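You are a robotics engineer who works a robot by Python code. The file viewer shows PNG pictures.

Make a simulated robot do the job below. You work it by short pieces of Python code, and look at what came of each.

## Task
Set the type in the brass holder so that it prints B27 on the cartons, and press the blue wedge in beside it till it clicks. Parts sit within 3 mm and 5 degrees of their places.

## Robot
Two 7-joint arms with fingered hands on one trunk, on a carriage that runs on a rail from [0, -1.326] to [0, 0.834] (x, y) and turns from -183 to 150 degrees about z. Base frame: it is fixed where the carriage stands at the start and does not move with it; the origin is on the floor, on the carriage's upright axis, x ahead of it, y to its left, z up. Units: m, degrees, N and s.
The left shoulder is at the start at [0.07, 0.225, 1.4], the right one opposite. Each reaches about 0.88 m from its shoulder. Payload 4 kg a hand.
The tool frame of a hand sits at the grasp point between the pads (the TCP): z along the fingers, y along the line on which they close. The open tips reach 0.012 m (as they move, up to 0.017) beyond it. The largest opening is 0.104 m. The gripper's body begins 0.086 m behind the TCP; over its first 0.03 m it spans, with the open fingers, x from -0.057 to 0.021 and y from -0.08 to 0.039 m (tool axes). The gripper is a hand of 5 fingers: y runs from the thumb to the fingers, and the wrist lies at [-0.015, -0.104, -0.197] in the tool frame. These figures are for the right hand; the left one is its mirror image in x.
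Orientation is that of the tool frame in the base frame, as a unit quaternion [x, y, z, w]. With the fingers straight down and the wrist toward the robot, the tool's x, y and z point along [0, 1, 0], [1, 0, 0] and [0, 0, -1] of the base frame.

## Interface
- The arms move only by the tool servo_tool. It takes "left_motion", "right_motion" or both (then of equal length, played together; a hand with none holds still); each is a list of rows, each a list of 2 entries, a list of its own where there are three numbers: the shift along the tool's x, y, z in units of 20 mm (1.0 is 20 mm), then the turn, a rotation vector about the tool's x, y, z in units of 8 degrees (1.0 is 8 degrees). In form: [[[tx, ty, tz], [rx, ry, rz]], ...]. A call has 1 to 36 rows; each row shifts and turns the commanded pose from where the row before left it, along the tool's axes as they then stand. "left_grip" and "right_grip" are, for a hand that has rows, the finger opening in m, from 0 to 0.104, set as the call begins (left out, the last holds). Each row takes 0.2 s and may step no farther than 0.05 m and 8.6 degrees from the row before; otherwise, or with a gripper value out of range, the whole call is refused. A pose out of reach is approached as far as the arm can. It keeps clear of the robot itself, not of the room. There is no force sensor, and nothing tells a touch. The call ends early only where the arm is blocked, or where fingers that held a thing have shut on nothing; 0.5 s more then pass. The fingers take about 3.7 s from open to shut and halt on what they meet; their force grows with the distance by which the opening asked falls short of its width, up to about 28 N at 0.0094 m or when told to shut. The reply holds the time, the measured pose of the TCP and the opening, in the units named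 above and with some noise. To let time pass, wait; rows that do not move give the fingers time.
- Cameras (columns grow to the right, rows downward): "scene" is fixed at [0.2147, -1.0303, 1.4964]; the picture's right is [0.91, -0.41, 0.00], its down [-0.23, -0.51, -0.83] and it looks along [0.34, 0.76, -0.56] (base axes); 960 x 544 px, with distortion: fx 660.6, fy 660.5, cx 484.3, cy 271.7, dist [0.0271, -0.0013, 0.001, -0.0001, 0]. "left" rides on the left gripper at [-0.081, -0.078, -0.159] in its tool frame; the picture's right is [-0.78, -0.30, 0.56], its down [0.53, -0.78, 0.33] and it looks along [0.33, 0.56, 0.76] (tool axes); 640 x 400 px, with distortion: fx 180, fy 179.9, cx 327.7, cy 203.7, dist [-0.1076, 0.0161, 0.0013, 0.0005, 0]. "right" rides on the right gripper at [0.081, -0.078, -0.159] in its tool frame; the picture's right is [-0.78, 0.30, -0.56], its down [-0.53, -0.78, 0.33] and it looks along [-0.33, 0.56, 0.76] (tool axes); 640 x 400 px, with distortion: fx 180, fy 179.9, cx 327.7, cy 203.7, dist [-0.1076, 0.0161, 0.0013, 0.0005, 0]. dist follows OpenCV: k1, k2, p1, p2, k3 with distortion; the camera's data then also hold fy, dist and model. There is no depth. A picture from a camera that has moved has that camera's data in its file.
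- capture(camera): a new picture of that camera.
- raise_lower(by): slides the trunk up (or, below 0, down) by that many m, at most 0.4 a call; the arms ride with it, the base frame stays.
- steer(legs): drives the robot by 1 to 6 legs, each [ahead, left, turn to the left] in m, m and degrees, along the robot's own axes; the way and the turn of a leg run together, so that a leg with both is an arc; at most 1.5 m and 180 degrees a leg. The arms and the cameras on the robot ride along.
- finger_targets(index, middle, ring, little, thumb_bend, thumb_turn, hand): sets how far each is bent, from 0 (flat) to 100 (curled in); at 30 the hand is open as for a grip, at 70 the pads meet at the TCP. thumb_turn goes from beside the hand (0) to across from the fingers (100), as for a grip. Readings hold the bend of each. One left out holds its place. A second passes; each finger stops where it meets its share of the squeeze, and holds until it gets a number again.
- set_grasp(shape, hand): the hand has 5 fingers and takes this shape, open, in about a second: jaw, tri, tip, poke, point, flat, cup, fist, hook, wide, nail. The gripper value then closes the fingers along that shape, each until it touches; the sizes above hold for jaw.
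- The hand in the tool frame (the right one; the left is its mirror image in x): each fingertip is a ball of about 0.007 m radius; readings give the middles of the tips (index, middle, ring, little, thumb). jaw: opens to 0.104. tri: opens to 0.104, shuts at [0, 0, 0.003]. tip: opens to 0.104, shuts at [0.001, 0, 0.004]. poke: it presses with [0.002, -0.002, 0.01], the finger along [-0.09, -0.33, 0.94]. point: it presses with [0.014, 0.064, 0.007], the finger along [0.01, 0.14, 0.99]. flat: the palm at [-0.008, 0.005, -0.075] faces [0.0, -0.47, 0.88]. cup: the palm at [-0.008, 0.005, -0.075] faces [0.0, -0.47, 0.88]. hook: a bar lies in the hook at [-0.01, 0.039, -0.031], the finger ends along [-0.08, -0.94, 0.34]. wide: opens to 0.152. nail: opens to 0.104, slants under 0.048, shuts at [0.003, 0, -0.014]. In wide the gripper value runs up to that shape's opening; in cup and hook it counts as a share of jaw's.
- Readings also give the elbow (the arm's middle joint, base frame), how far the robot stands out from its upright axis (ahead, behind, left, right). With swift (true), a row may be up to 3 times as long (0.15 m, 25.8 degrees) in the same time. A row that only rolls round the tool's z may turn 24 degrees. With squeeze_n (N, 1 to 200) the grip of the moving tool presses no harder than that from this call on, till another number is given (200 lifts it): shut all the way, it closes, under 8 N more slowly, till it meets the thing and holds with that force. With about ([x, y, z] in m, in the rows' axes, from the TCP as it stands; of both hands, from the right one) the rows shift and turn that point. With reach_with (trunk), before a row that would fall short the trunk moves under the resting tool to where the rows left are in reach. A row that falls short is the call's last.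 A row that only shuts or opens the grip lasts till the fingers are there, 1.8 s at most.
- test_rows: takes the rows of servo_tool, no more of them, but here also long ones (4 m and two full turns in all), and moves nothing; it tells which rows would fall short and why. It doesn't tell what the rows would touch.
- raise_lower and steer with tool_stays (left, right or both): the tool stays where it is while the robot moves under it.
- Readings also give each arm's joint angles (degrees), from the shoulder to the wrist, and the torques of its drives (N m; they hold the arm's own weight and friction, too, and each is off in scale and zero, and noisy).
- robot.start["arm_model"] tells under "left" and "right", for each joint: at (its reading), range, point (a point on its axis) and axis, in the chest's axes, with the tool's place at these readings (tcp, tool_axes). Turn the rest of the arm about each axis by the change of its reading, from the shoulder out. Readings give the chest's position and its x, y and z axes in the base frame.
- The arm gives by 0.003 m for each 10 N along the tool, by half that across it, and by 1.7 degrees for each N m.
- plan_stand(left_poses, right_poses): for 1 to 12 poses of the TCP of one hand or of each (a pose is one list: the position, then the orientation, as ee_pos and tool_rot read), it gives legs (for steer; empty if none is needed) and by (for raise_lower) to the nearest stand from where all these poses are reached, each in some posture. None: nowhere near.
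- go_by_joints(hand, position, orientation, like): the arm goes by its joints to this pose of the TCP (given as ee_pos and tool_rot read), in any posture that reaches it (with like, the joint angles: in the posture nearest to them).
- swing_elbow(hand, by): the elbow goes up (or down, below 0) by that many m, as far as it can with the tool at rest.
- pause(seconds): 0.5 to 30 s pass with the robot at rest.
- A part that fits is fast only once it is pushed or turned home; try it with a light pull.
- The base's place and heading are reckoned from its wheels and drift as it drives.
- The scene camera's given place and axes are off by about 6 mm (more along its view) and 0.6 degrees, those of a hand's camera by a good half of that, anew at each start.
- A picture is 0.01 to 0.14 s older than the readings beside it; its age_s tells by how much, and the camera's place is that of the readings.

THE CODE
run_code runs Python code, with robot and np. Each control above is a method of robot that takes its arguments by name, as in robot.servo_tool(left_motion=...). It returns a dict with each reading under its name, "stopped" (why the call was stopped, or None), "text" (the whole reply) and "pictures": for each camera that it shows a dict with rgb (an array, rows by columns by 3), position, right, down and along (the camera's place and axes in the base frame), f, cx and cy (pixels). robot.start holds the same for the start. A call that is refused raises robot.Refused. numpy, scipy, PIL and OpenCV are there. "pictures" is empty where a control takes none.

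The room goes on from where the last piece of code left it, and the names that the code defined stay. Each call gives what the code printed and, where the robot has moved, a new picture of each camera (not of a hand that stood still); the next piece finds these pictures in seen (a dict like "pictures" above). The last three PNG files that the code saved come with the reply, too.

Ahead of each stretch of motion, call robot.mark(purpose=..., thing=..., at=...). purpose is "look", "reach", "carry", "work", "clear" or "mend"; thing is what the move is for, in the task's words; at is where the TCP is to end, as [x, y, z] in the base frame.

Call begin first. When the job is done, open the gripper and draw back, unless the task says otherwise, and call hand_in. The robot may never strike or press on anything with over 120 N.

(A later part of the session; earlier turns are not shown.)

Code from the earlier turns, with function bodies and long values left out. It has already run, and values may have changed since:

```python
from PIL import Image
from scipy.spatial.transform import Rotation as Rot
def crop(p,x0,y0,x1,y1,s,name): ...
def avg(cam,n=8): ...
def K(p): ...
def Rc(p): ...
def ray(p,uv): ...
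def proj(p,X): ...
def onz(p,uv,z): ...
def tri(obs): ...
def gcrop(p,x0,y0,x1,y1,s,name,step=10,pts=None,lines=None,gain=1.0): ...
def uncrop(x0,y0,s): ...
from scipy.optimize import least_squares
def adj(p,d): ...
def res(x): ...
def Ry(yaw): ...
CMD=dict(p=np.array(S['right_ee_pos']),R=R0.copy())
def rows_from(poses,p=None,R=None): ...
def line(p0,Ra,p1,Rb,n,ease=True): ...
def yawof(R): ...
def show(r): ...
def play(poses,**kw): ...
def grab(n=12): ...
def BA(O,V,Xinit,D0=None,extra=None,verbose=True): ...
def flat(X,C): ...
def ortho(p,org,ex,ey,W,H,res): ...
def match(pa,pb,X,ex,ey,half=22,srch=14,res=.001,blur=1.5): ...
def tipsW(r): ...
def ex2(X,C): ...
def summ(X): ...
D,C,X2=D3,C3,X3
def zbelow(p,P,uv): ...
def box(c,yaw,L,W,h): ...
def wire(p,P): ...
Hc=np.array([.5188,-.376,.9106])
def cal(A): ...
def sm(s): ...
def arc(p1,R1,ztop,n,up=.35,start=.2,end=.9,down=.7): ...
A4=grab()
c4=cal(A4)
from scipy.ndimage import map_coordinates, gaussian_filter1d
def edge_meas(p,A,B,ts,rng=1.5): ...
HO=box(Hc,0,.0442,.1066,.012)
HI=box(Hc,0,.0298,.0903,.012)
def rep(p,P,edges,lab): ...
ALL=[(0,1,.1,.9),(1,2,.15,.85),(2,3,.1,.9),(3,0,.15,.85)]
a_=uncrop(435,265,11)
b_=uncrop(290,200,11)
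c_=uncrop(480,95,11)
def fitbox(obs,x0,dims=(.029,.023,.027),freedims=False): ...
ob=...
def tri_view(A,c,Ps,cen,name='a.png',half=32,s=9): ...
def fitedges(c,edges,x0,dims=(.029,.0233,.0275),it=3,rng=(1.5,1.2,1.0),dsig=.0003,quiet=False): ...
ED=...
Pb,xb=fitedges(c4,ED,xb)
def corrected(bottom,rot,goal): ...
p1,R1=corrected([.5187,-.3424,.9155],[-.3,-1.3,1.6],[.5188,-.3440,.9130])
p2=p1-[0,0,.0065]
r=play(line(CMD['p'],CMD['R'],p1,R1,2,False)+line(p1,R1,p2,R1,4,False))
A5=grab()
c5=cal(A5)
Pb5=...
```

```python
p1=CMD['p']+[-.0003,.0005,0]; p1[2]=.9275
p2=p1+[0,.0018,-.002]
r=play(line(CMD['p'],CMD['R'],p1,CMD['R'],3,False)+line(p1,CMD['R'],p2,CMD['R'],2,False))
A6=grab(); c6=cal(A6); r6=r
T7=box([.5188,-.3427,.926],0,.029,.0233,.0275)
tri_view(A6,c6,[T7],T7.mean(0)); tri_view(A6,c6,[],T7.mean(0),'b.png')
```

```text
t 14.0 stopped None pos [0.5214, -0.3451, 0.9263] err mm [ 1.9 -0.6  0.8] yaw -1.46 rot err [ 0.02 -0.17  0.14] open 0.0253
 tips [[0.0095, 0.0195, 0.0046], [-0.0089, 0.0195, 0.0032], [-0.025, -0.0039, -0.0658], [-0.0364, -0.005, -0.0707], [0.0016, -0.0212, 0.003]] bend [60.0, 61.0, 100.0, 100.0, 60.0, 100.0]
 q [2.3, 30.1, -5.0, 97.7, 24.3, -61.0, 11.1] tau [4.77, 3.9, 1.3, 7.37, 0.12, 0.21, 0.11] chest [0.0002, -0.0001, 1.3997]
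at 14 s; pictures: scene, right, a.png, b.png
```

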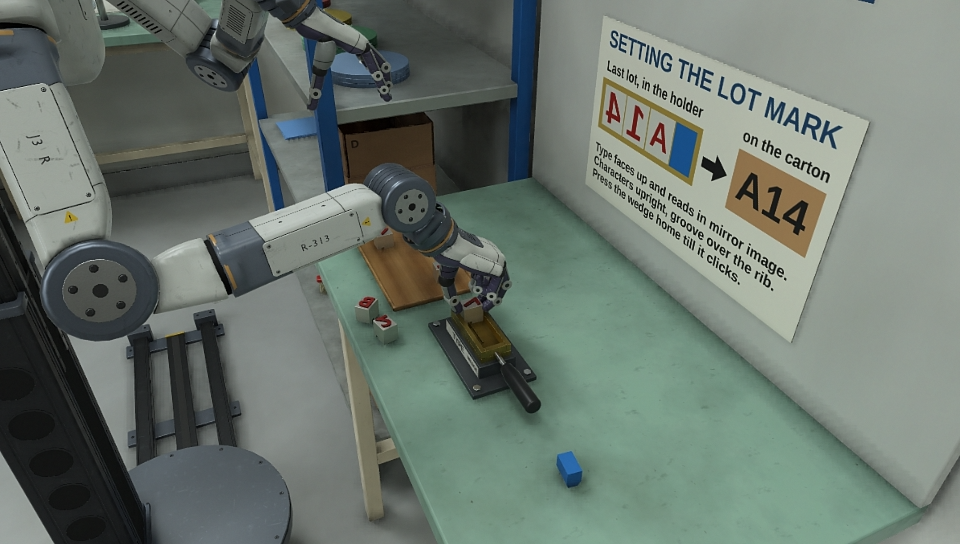

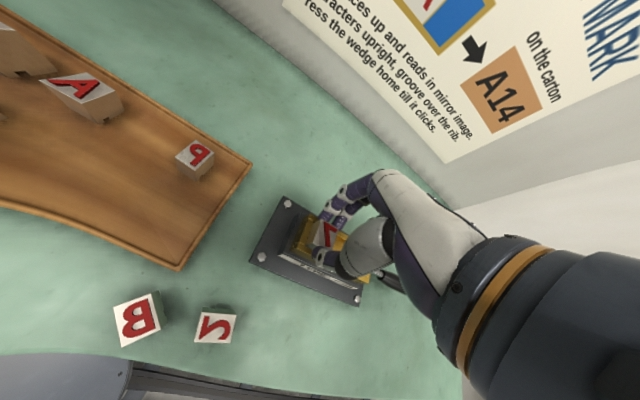

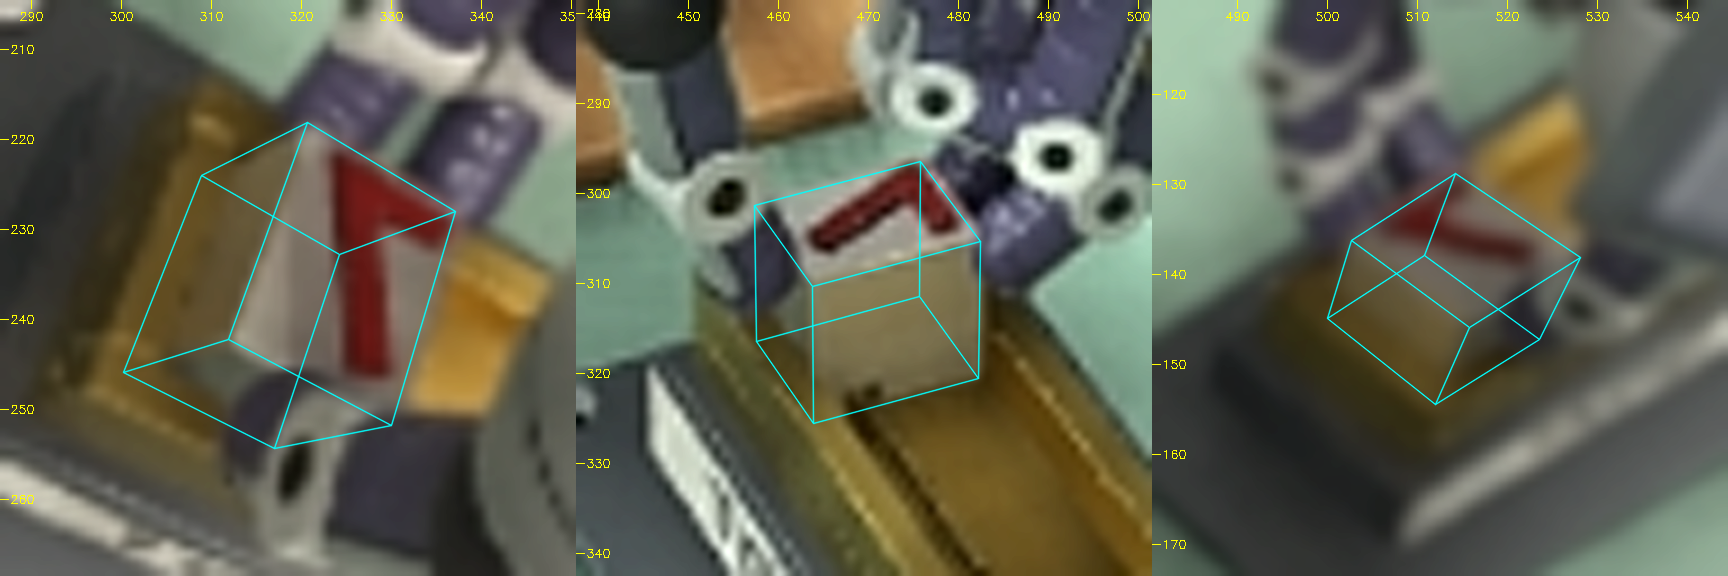

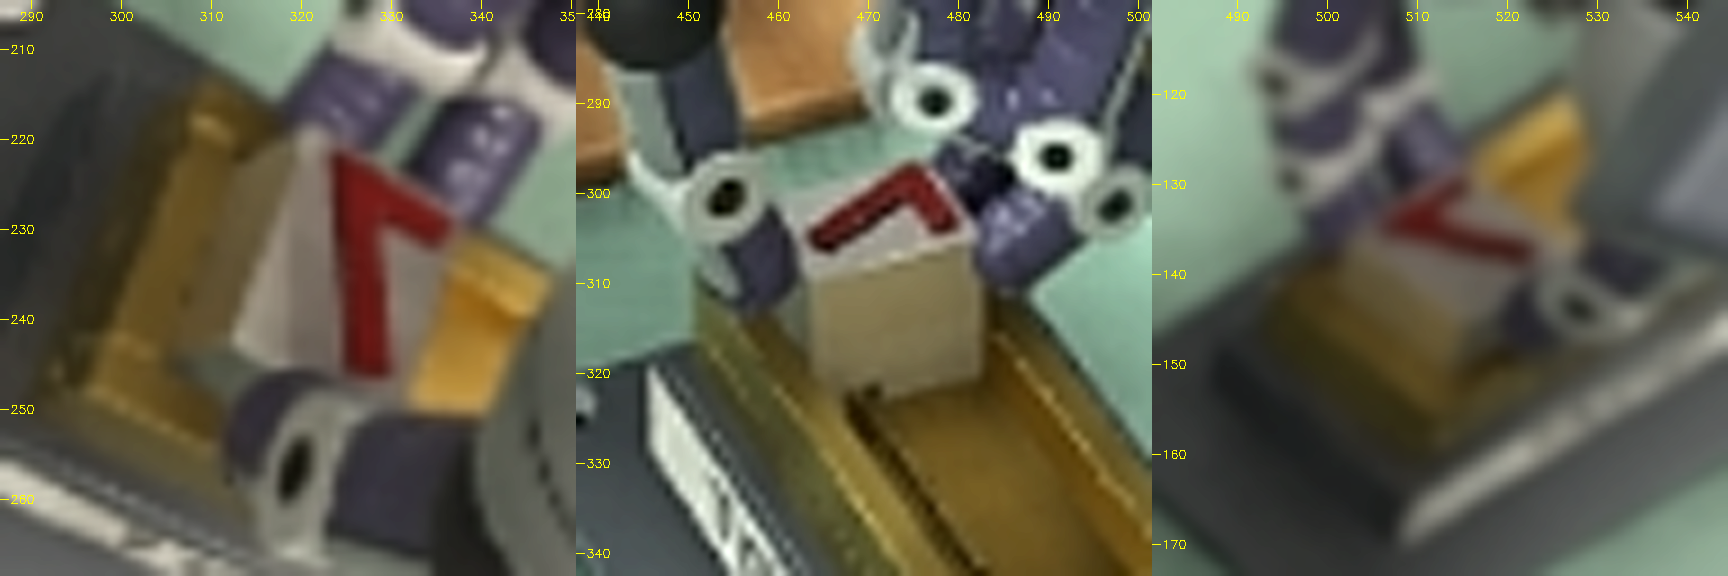

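```python
robot.mark(purpose='clear',thing='type 7',at=[.5195,-.3445,.95])
p0=CMD['p'].copy()
r=play([(p0,CMD['R'])]*3+[(p0+[0,0,z],CMD['R']) for z in(.001,.006,.016,.026)],right_grip=.038)
robot.mark(purpose='reach',thing='type 2',at=[.4067,-.2895,.888])
ps=arc([.4067,-.2895,.912],Ry(-76.5),.96,14,up=.2,start=0,end=.9,down=.5)
r=play(ps)
A7=grab(); c7=cal(A7); r7=r
b2=box([.4065,-.2885,.8889],-76.5,.0293,.0235,.027); bB=box([.3953,-.2312,.8889],45.1,.0293,.0235,.027)
gcrop(A7['right'],230,190,370,310,8,'a.png',lines=wire(c7['right'],b2)+wire(c7['right'],bB),gain=1.2)
tri_view(A7,c7,[T7,HO],T7.mean(0),'b.png');tri_view(A7,c7,[],T7.mean(0),'c.png')
```

```text
t 16.4 stopped None pos [0.5194, -0.3446, 0.952] err mm [-0.1 -0.1  0.5] yaw -1.45 rot err [ 0.27 -0.09  0.14] open 0.0391
 tips [[0.0077, 0.0261, 0.0035], [-0.0091, 0.0263, 0.0033], [-0.0251, -0.007, -0.055], [-0.0353, -0.008, -0.0612], [-0.0007, -0.0273, 0.0034]] bend [55.0, 56.0, 95.0, 96.0, 55.0, 100.0]
 q [2.7, 31.3, -4.2, 101.4, 25.2, -65.1, 12.1] tau [7.21, 5.08, 2.44, 7.83, -0.08, 0.67, 0.09] chest [-0.0001, 0.0, 1.3996]
t 19.5 stopped None pos [0.4071, -0.2896, 0.9122] err mm [ 0.4 -0.1  0.2] yaw -76.56 rot err [-0.03  0.23 -0.06] open 0.0391
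 tips [[0.0077, 0.0261, 0.0035], [-0.0091, 0.0263, 0.0033], [-0.0251, -0.007, -0.055], [-0.0353, -0.008, -0.0612], [-0.0007, -0.0273, 0.0034]] bend [55.0, 56.0, 95.0, 96.0, 55.0, 100.0]
 q [-4.8, 8.2, -12.5, 108.4, -30.6, -100.3, 83.7] tau [4.05, 0.26, -1.02, 8.5, -1.0, 0.21, 0.11] chest [0.0001, -0.0002, 1.3996]
at 20 s; pictures: scene, right, a.png, b.png, c.png
```

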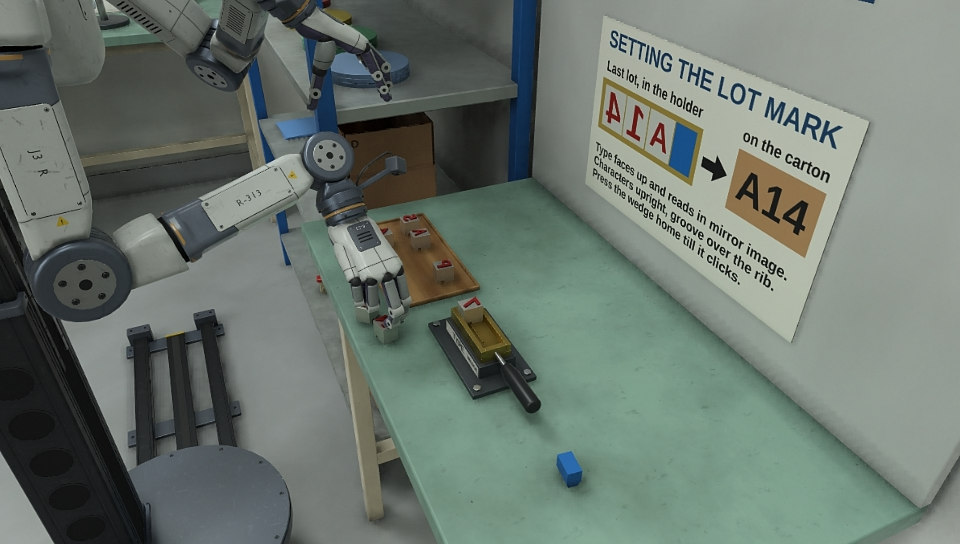

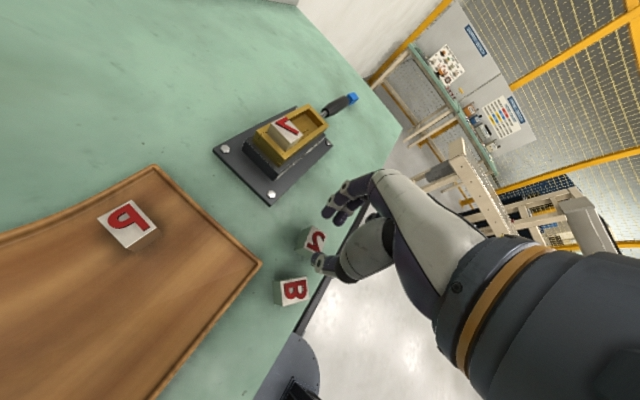

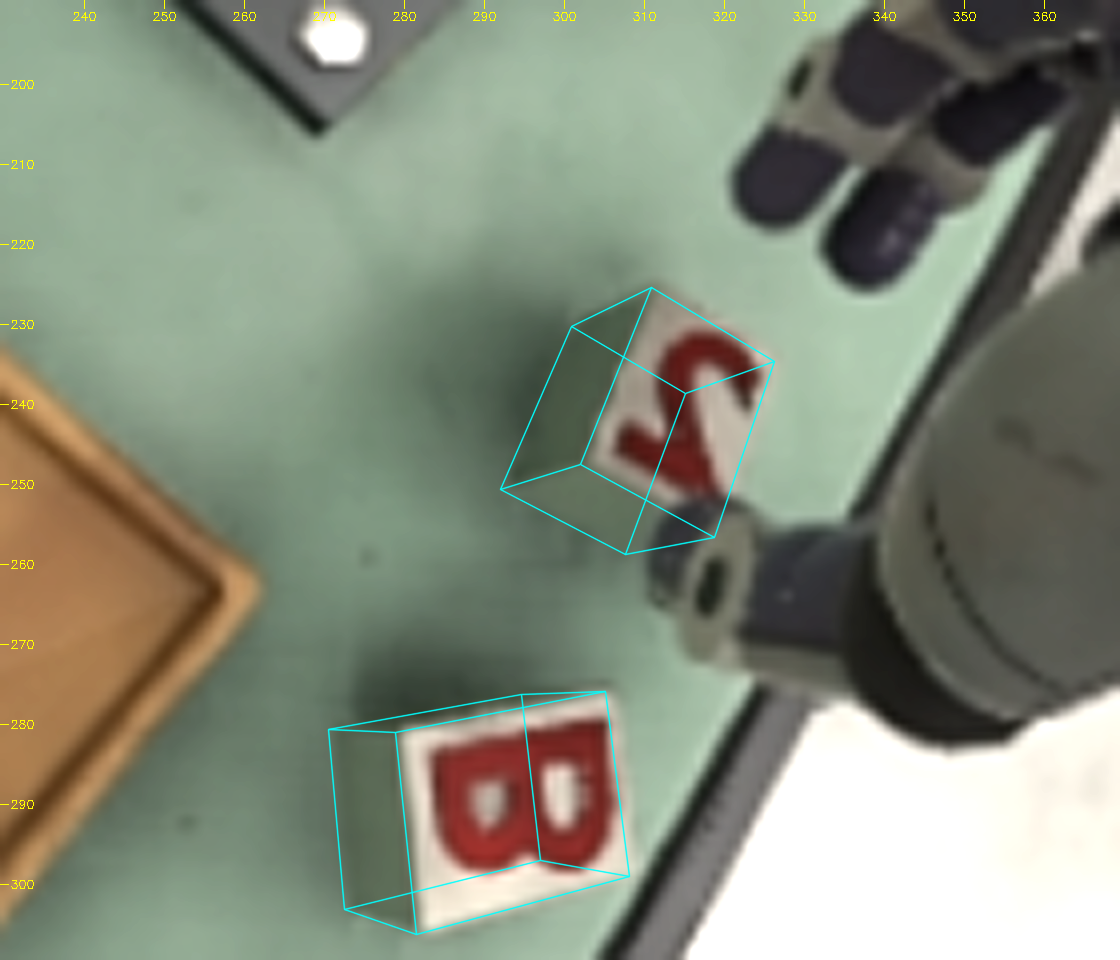

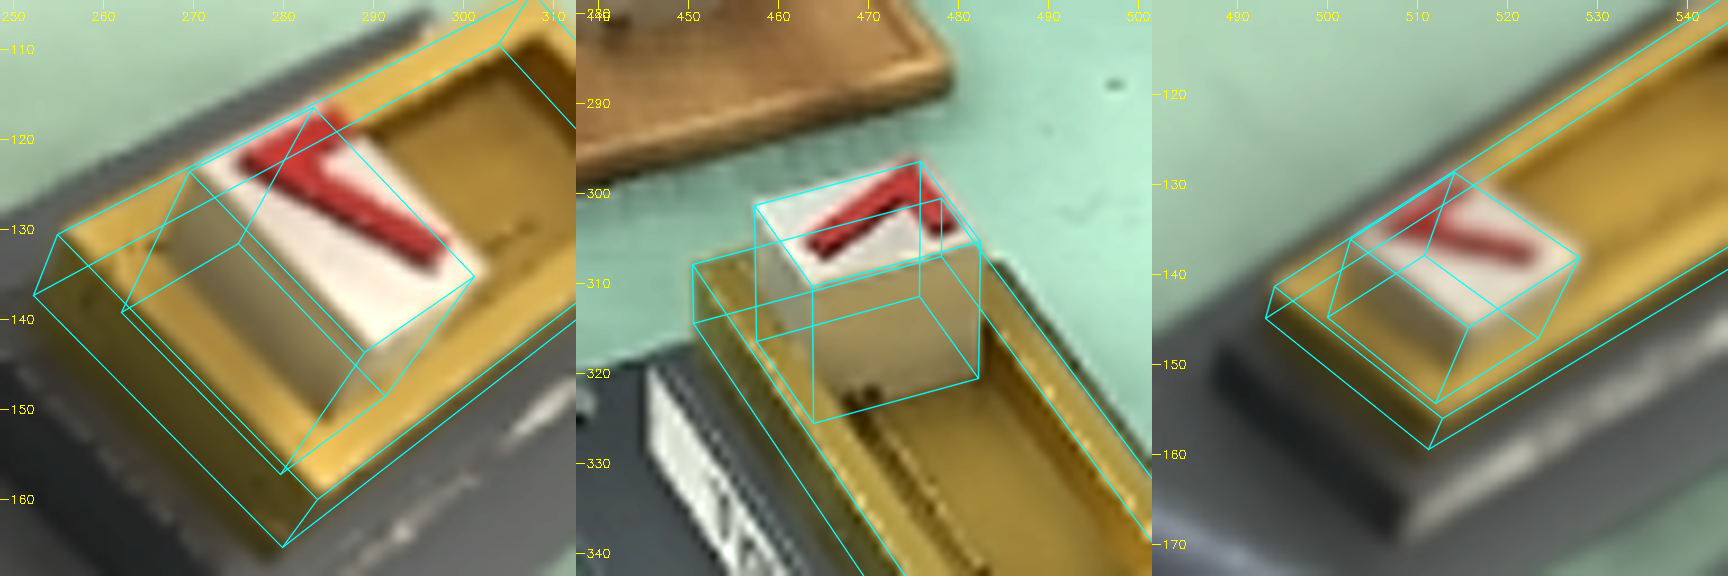

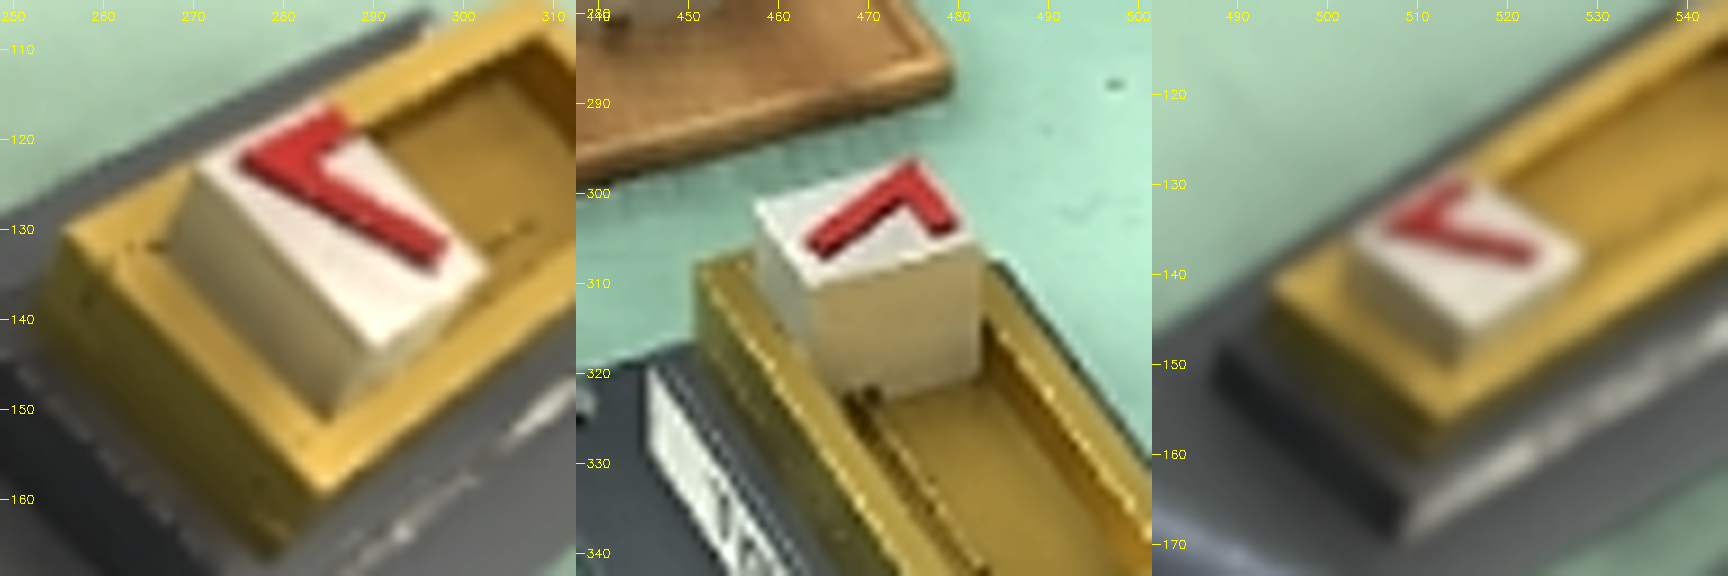

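```python
tgt=np.array([.4064,-.2896,.8882])
r=play(line(CMD['p'],CMD['R'],tgt,CMD['R'],4))
r=play([(tgt,CMD['R'])]*4,right_grip=0.0,squeeze_n=12)
A8=grab(); c8=cal(A8); r8=r
gcrop(A8['right'],270,195,370,305,8,'a.png',lines=wire(c8['right'],b2)+wire(c8['right'],bB),gain=1.2)
gcrop(A8['right'],290,200,370,280,11,'b.png',gain=1.3)
```

```text
t 20.6 stopped None pos [0.4068, -0.2893, 0.8873] err mm [ 0.4  0.3 -0.9] yaw -76.45 rot err [-0.03  0.23  0.05] open 0.0391
 tips [[0.0077, 0.0261, 0.0035], [-0.0091, 0.0263, 0.0033], [-0.0251, -0.007, -0.055], [-0.0353, -0.008, -0.0612], [-0.0007, -0.0273, 0.0034]] bend [55.0, 56.0, 95.0, 96.0, 55.0, 100.0]
 q [-4.7, 11.2, -15.5, 104.7, -27.8, -98.3, 89.1] tau [4.86, 1.0, -0.64, 8.69, -0.92, -0.01, 0.1] chest [0.0001, -0.0003, 1.3992]
t 22.5 stopped None pos [0.407, -0.2891, 0.8878] err mm [ 0.6  0.5 -0.4] yaw -76.56 rot err [-0.03  0.23 -0.06] open 0.0275
 tips [[0.0087, 0.0207, 0.0042], [-0.0092, 0.0209, 0.0032], [-0.0257, -0.0069, -0.0641], [-0.0365, -0.0069, -0.0694], [0.0001, -0.0197, 0.0027]] bend [60.0, 60.0, 100.0, 100.0, 60.0, 100.0]
 q [-4.7, 11.2, -15.4, 104.8, -27.7, -98.3, 89.1] tau [4.67, 0.89, -0.46, 8.42, -1.02, 0.09, 0.08] chest [0.0, 0.0, 1.3991]
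at 23 s; pictures: scene, right, a.png, b.png
```

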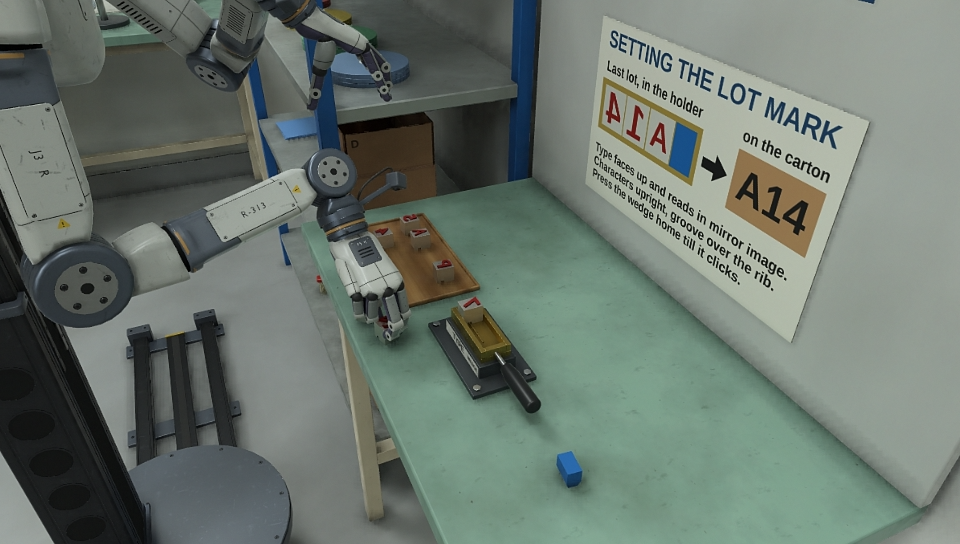

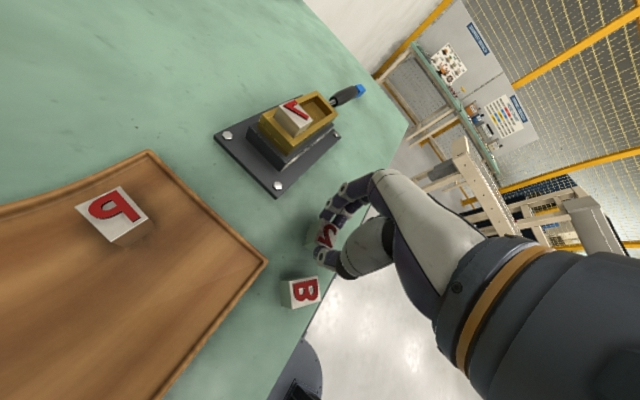

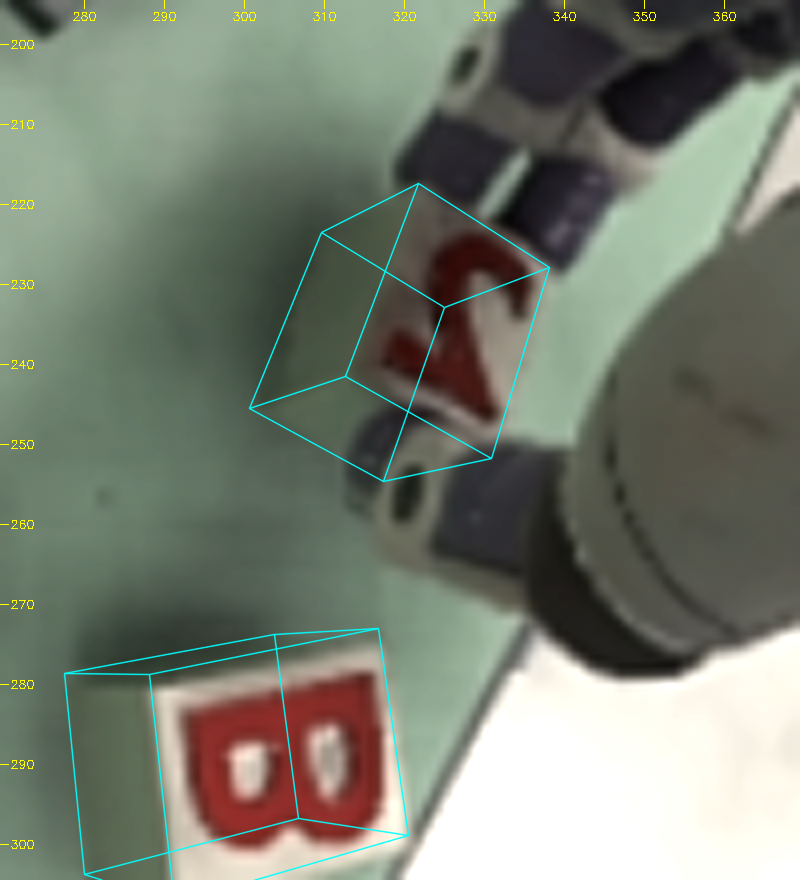

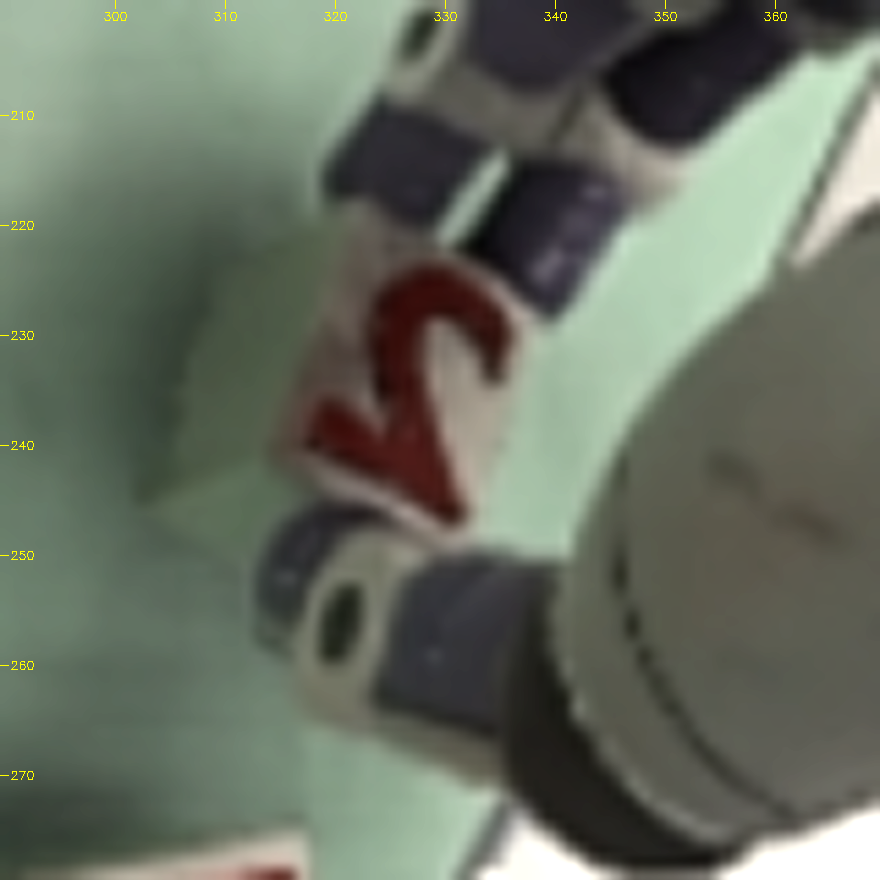

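```python
robot.mark(purpose='carry',thing='type 2',at=[.519,-.368,.926])
r=play(arc([.5188,-.3715,.943],Ry(-.5),.966,18,start=.2,end=.85,down=.72))
A9=grab(); c9=cal(A9); r9=r
gcrop(A9['right'],290,200,370,280,11,'a.png',gain=1.3)
gcrop(A9['scene'],440,275,520,355,11,'b.png',gain=1.7)
gcrop(A9['left'],490,85,570,165,11,'c.png',gain=1.3)
```

```text
t 26.4 stopped None pos [0.5191, -0.3725, 0.9429] err mm [ 0.3 -1.  -0.1] yaw -0.65 rot err [-0.24  0.08 -0.15] open 0.0273
 tips [[0.0087, 0.0207, 0.0042], [-0.0092, 0.0209, 0.0032], [-0.025, -0.0053, -0.065], [-0.0367, -0.0064, -0.0704], [0.0009, -0.0203, 0.0023]] bend [60.0, 60.0, 100.0, 100.0, 60.0, 100.0]
 q [3.4, 44.7, -14.2, 98.7, 31.6, -54.6, 20.8] tau [6.57, 6.1, 4.3, 6.96, -0.43, 0.86, 0.13] chest [0.0002, -0.0001, 1.3992]
at 26 s; pictures: scene, right, a.png, b.png, c.png
```

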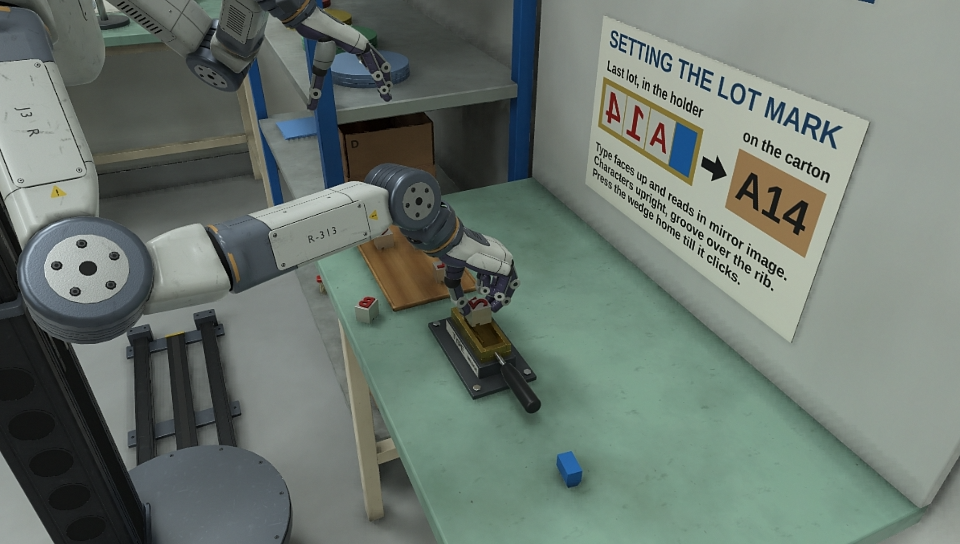

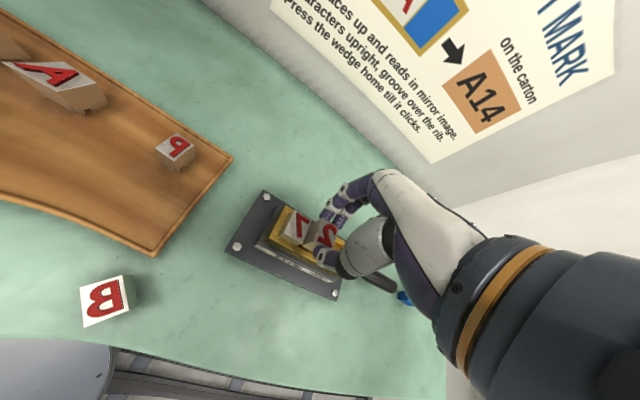

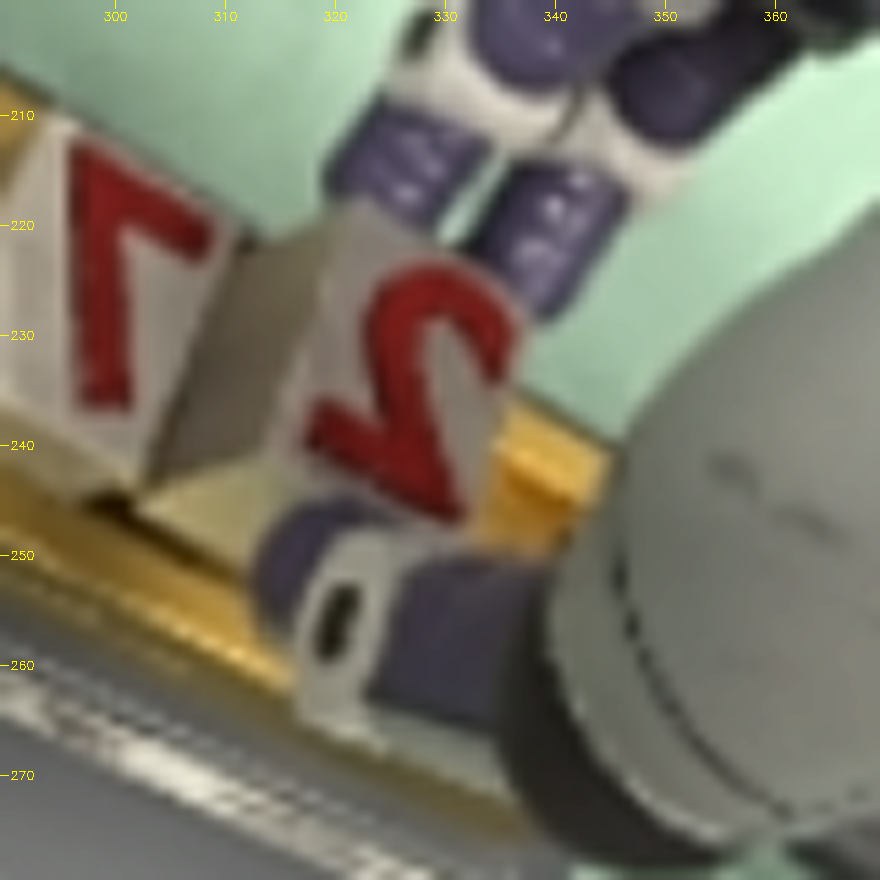

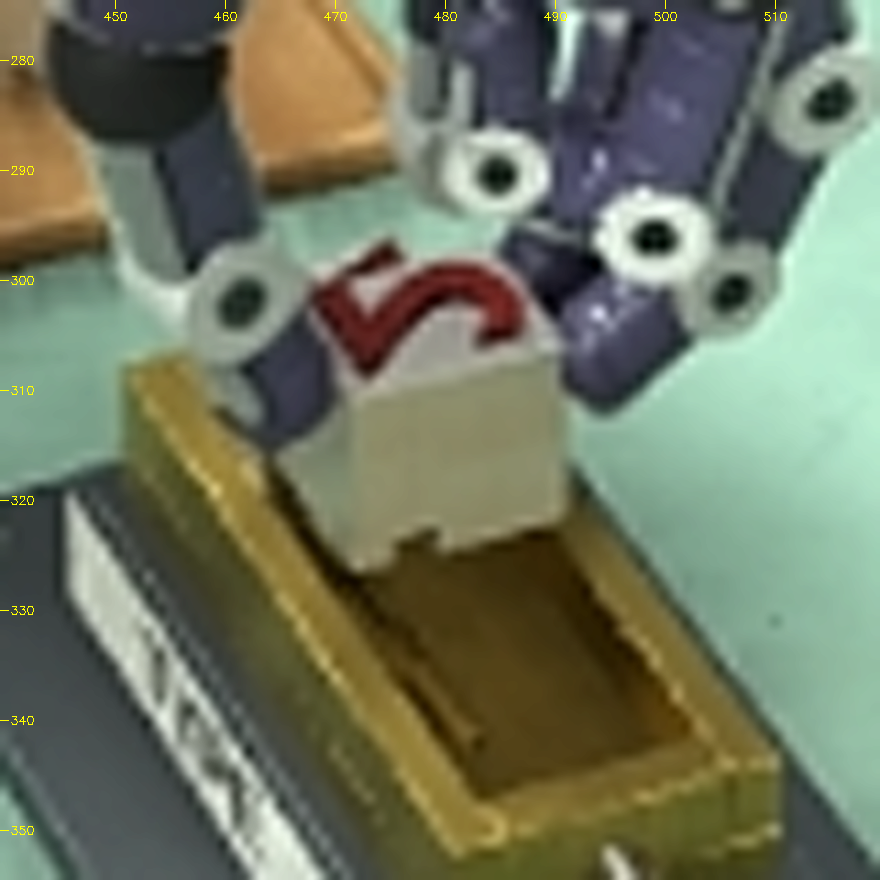

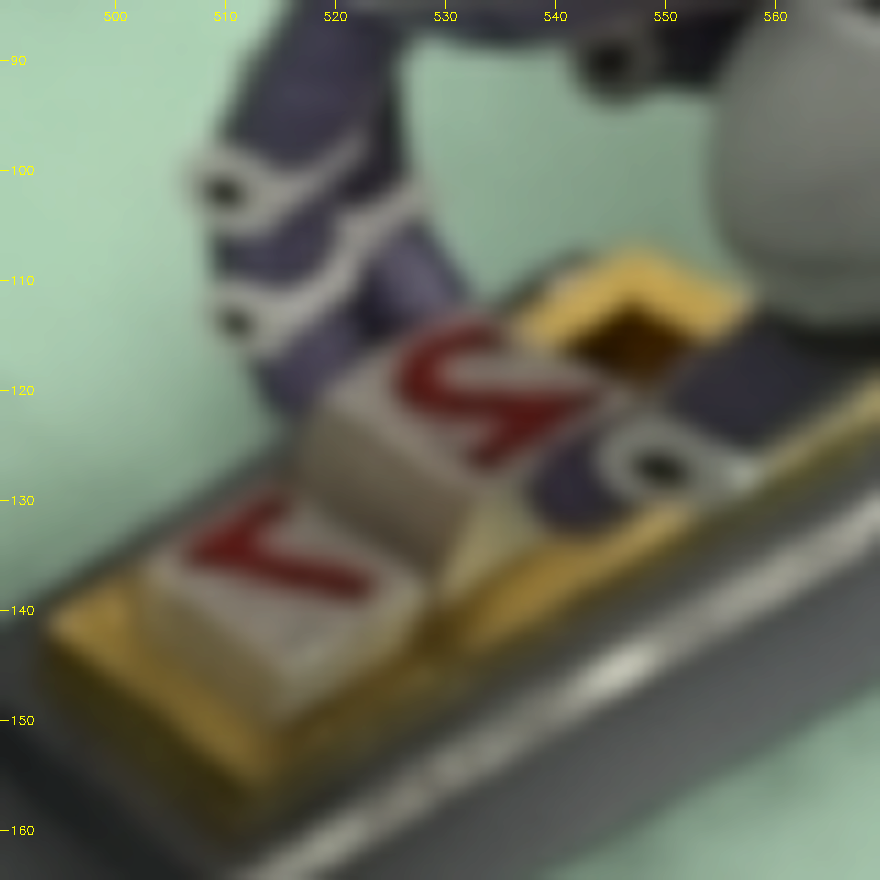

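```python
a_=uncrop(440,275,11); b_=uncrop(290,200,11); c_=uncrop(490,85,11)
c=c9
ob=[(c['scene'],2,a_(352,398)),(c['scene'],1,a_(563,342)),(c['scene'],6,a_(357,577)),(c['scene'],5,a_(568,520)),
(c['right'],0,b_(352,198)),(c['right'],3,b_(260,462)),(c['right'],1,b_(535,312)),(c['right'],7,b_(132,505)),
(c['left'],0,c_(318,395)),(c['left'],7,c_(440,600)),(c['left'],3,c_(480,497))]
Pb,xb=fitbox(ob,[.519,-.371,.944],dims=(.0293,.0235,.0275))
ED2={'scene':[(1,2,.15,.85),(5,6,.1,.55),(2,6,.2,.85),(1,5,.4,.8),(6,7,.15,.85)],
'right':[(0,3,.15,.85),(3,7,.3,.85),(7,6,.15,.5),(0,4,.2,.6),(1,2,.3,.85),(0,1,.1,.4)],
'left':[(0,3,.15,.85),(3,7,.2,.8),(7,6,.15,.55),(1,2,.4,.7)]}
Pe,xe=fitedges(c,ED2,xb,dims=(.0293,.0237,.0275))
rep(c['right'],HO,[(0,1,.7,.8),(2,3,.45,.97),(3,0,.15,.85)],'r O')
rep(c['left'],HO,[(2,3,.3,.97),(3,0,.15,.85)],'l O')
tri_view(A9,c,[Pe],Pe.mean(0))
```

```text
top [ 0.5188 -0.3698  0.9437] bottom [ 0.5188 -0.371   0.9163] rot [-2.47 -0.02  0.01] [] res [-0.1  0.1  0.2 -0.  -0.2  0.1 -0.2 -0.1  0.4 -0.1 -0.  -0.3  0.4 -0.5  0.4  0.3  0.   0.6 -0.5  1.   0.4  0.8]
top [ 0.5195 -0.3698  0.9435] bottom [ 0.5187 -0.3706  0.9164] rot [-1.65  1.74 -1.38] dims [0.0297 0.024  0.0271] n 55 rms 0.95 sd [0.27 0.1  0.18] [0.56 0.92 0.44]
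r O 0 1 x 0.5433 d mm [0.3 0.2 2.4 2.4 2.6 2.5 2.5]
r O 2 3 x 0.4960 d mm [-0.7 -0.8 -0.7 -1.  -0.8 -0.6 -0.5]
r O 3 0 y -0.3217 d mm [1.1 1.  0.9 1.  1.  0.9 0.8]
l O 2 3 x 0.4963 d mm [-0.4 -0.5 -0.4 -0.5 -0.7  0.6]
l O 3 0 y -0.3222 d mm [0.5 0.5 0.2 0.2 0.6 0.6 0.6]
at 26 s; pictures: a.png
```

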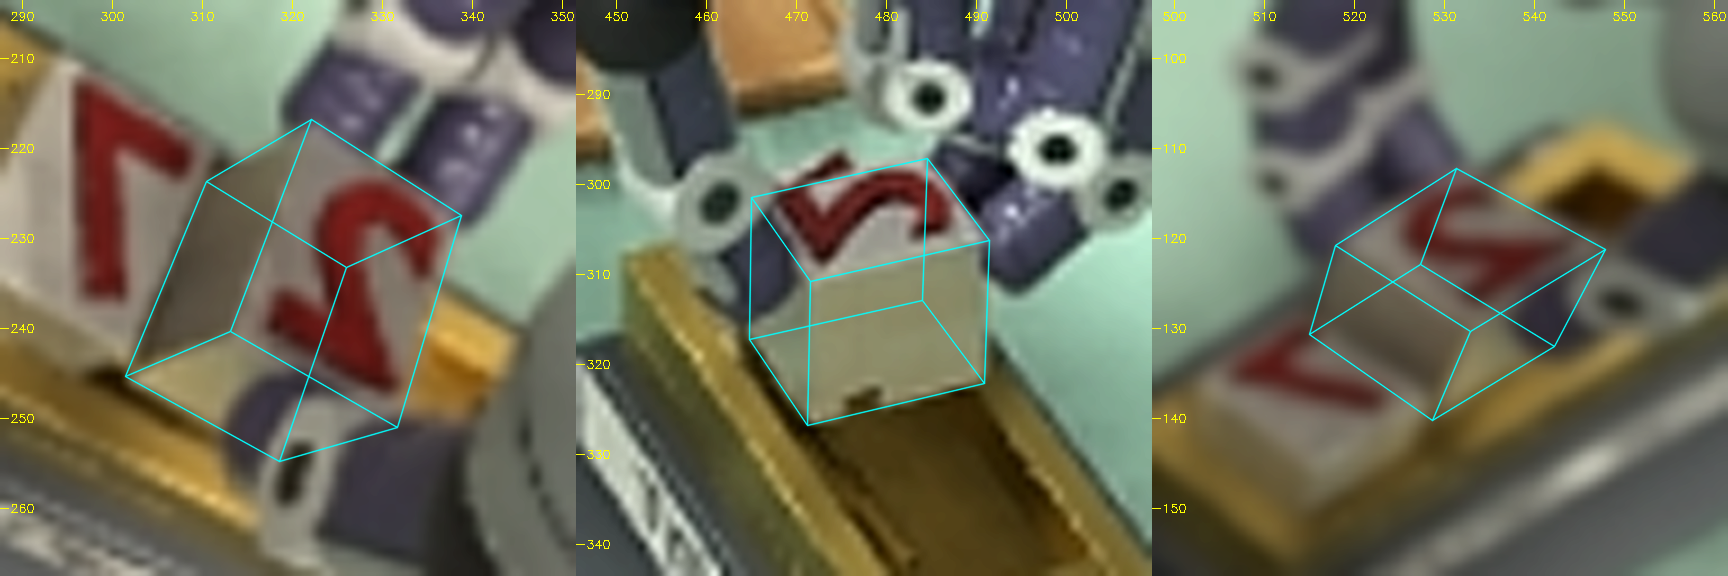

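```python
p1,R1=corrected([.5189,-.3708,.9163],[-1.0,.4,-.6],[.5186,-.3692,.9135])
p2=p1-[0,0,.007]
r=play(line(CMD['p'],CMD['R'],p1,R1,2,False)+line(p1,R1,p2,R1,3,False))
A10=grab(); c10=cal(A10)
T2=box([.5188,-.3687,.934],0,.0293,.0235,.0275)
tri_view(A10,c10,[T2],T2.mean(0))
Image.fromarray(np.hstack([gcrop(A['right'],295,205,355,265,12,None,gain=1.3) for A in(A9,A10)])).save('b.png')
```

```text
t 27.7 stopped None pos [0.5204, -0.3698, 0.9331] err mm [ 2.1  0.6 -0.1] yaw 0.16 rot err [ 0.05 -0.17  0.06] open 0.0273
 tips [[0.0087, 0.0207, 0.0042], [-0.0092, 0.0209, 0.0032], [-0.025, -0.0053, -0.065], [-0.0367, -0.0064, -0.0704], [0.0009, -0.0203, 0.0023]] bend [60.0, 60.0, 100.0, 100.0, 60.0, 100.0]
 q [2.7, 44.5, -14.3, 97.1, 33.2, -51.6, 19.3] tau [7.28, 6.3, 4.03, 6.91, -0.35, 0.82, 0.07] chest [0.0001, -0.0001, 1.3992]
at 28 s; pictures: scene, right, a.png, b.png
```

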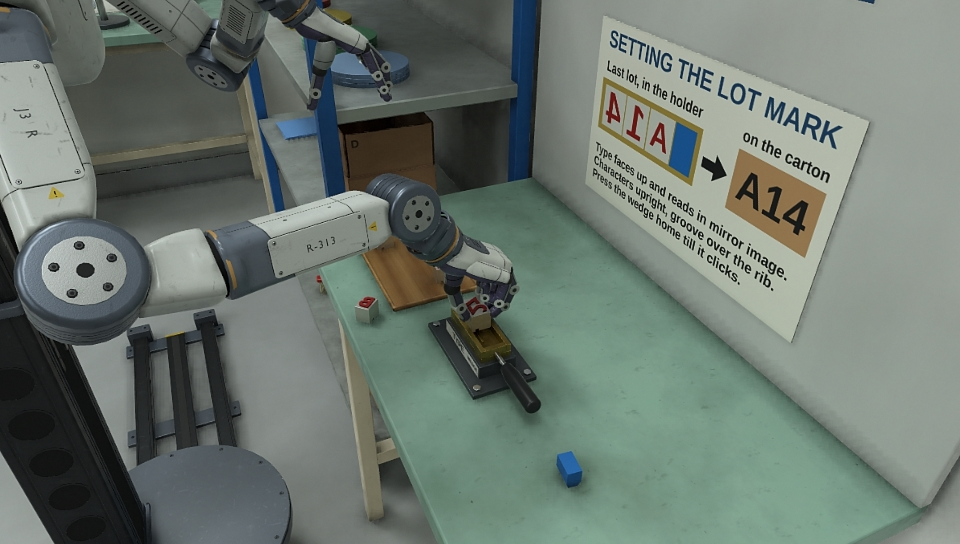

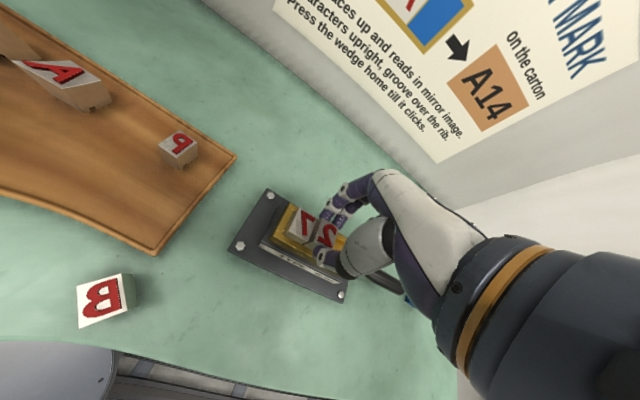

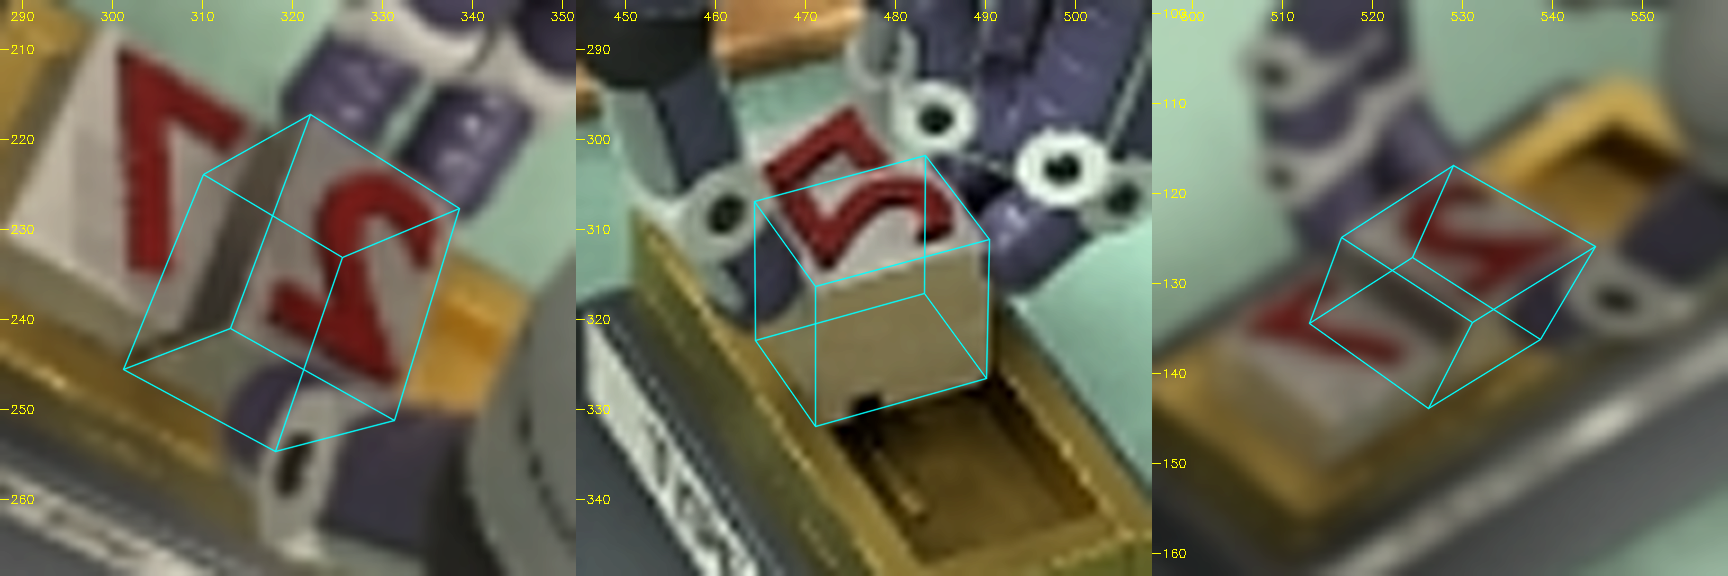

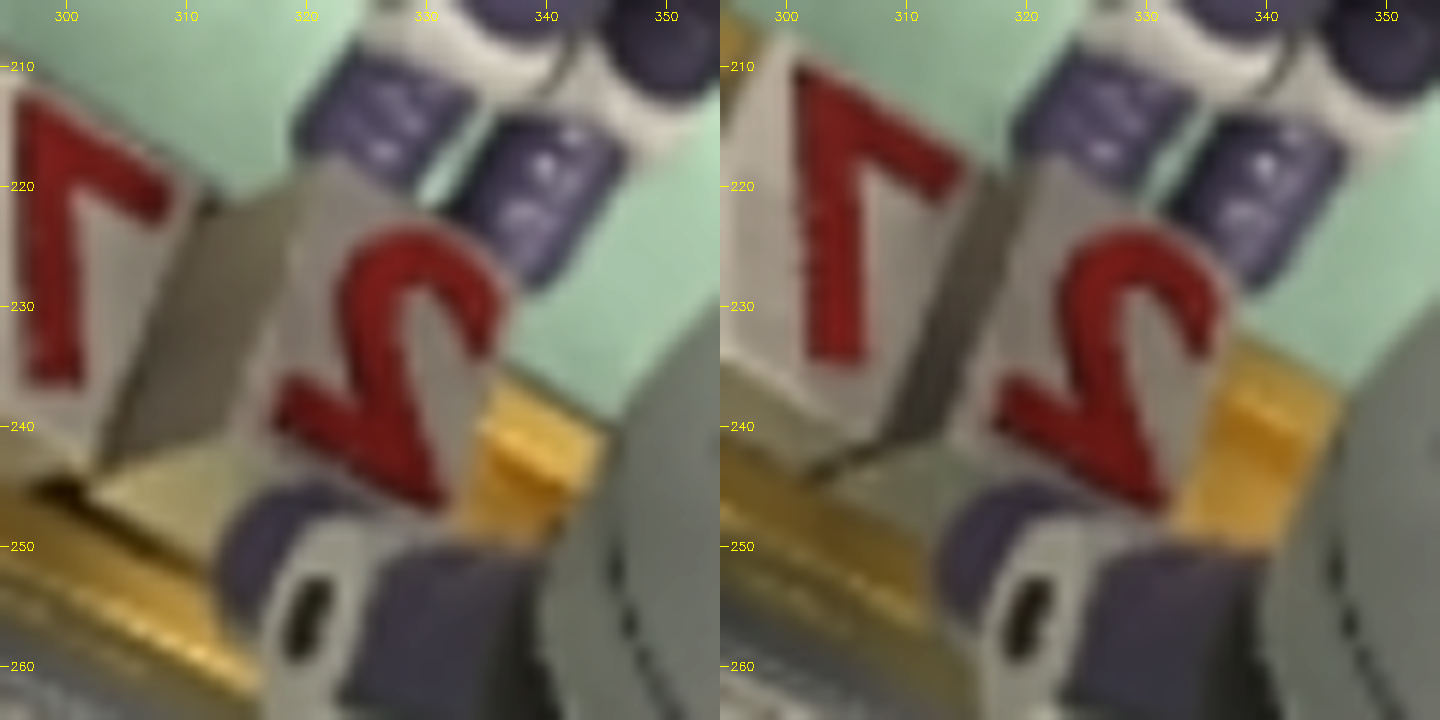

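```python
p1=CMD['p']+[0,.0012,-.006]
p2=p1+[0,.0024,-.002]
r=play(line(CMD['p'],CMD['R'],p1,CMD['R'],3,False)+line(p1,CMD['R'],p2,CMD['R'],2,False))
A11=grab(); c11=cal(A11)
T2=box([.5188,-.3662,.926],0,.0293,.0235,.0275)
tri_view(A11,c11,[T2],T2.mean(0)); tri_view(A11,c11,[],T2.mean(0),'b.png')
TOP=[(0,1,.15,.85),(1,2,.15,.85),(2,3,.15,.85),(3,0,.15,.85)]
PB,xB=fitedges(c11,{'right':TOP,'left':TOP,'scene':[(1,2,.15,.85),(2,3,.15,.85),(2,6,.2,.8),(3,7,.2,.8),(1,5,.2,.8)]},np.r_[.3950,-.2298,.8889,0,0,np.radians(43)],dims=(.0293,.0237,.0275),rng=(2,1.5,1))
tri_view(A11,c11,[PB],PB.mean(0),'c.png',half=40,s=7)
```

```text
t 29.0 stopped None pos [0.519, -0.3681, 0.9264] err mm [ 0.7 -1.3  1.2] yaw -0.01 rot err [ 0.05 -0.17 -0.1 ] open 0.0273
 tips [[0.0087, 0.0207, 0.0042], [-0.0092, 0.0209, 0.0032], [-0.0244, -0.0037, -0.0663], [-0.0367, -0.0064, -0.0704], [0.0002, -0.0195, 0.0019]] bend [60.0, 60.0, 100.0, 100.0, 60.0, 100.0]
 q [2.7, 43.6, -14.7, 96.4, 32.1, -51.0, 19.4] tau [6.31, 5.57, 2.86, 6.86, 0.02, 0.53, 0.1] chest [0.0002, -0.0002, 1.3992]
top [ 0.395  -0.2316  0.8898] bottom [ 0.3942 -0.2351  0.8626] rot [-6.35  4.43 45.12] dims [0.0293 0.0239 0.0275] n 66 rms 1.2 sd [0.08 0.11 0.26] [0.84 0.64 0.42]
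at 29 s; pictures: scene, right, a.png, b.png, c.png
```

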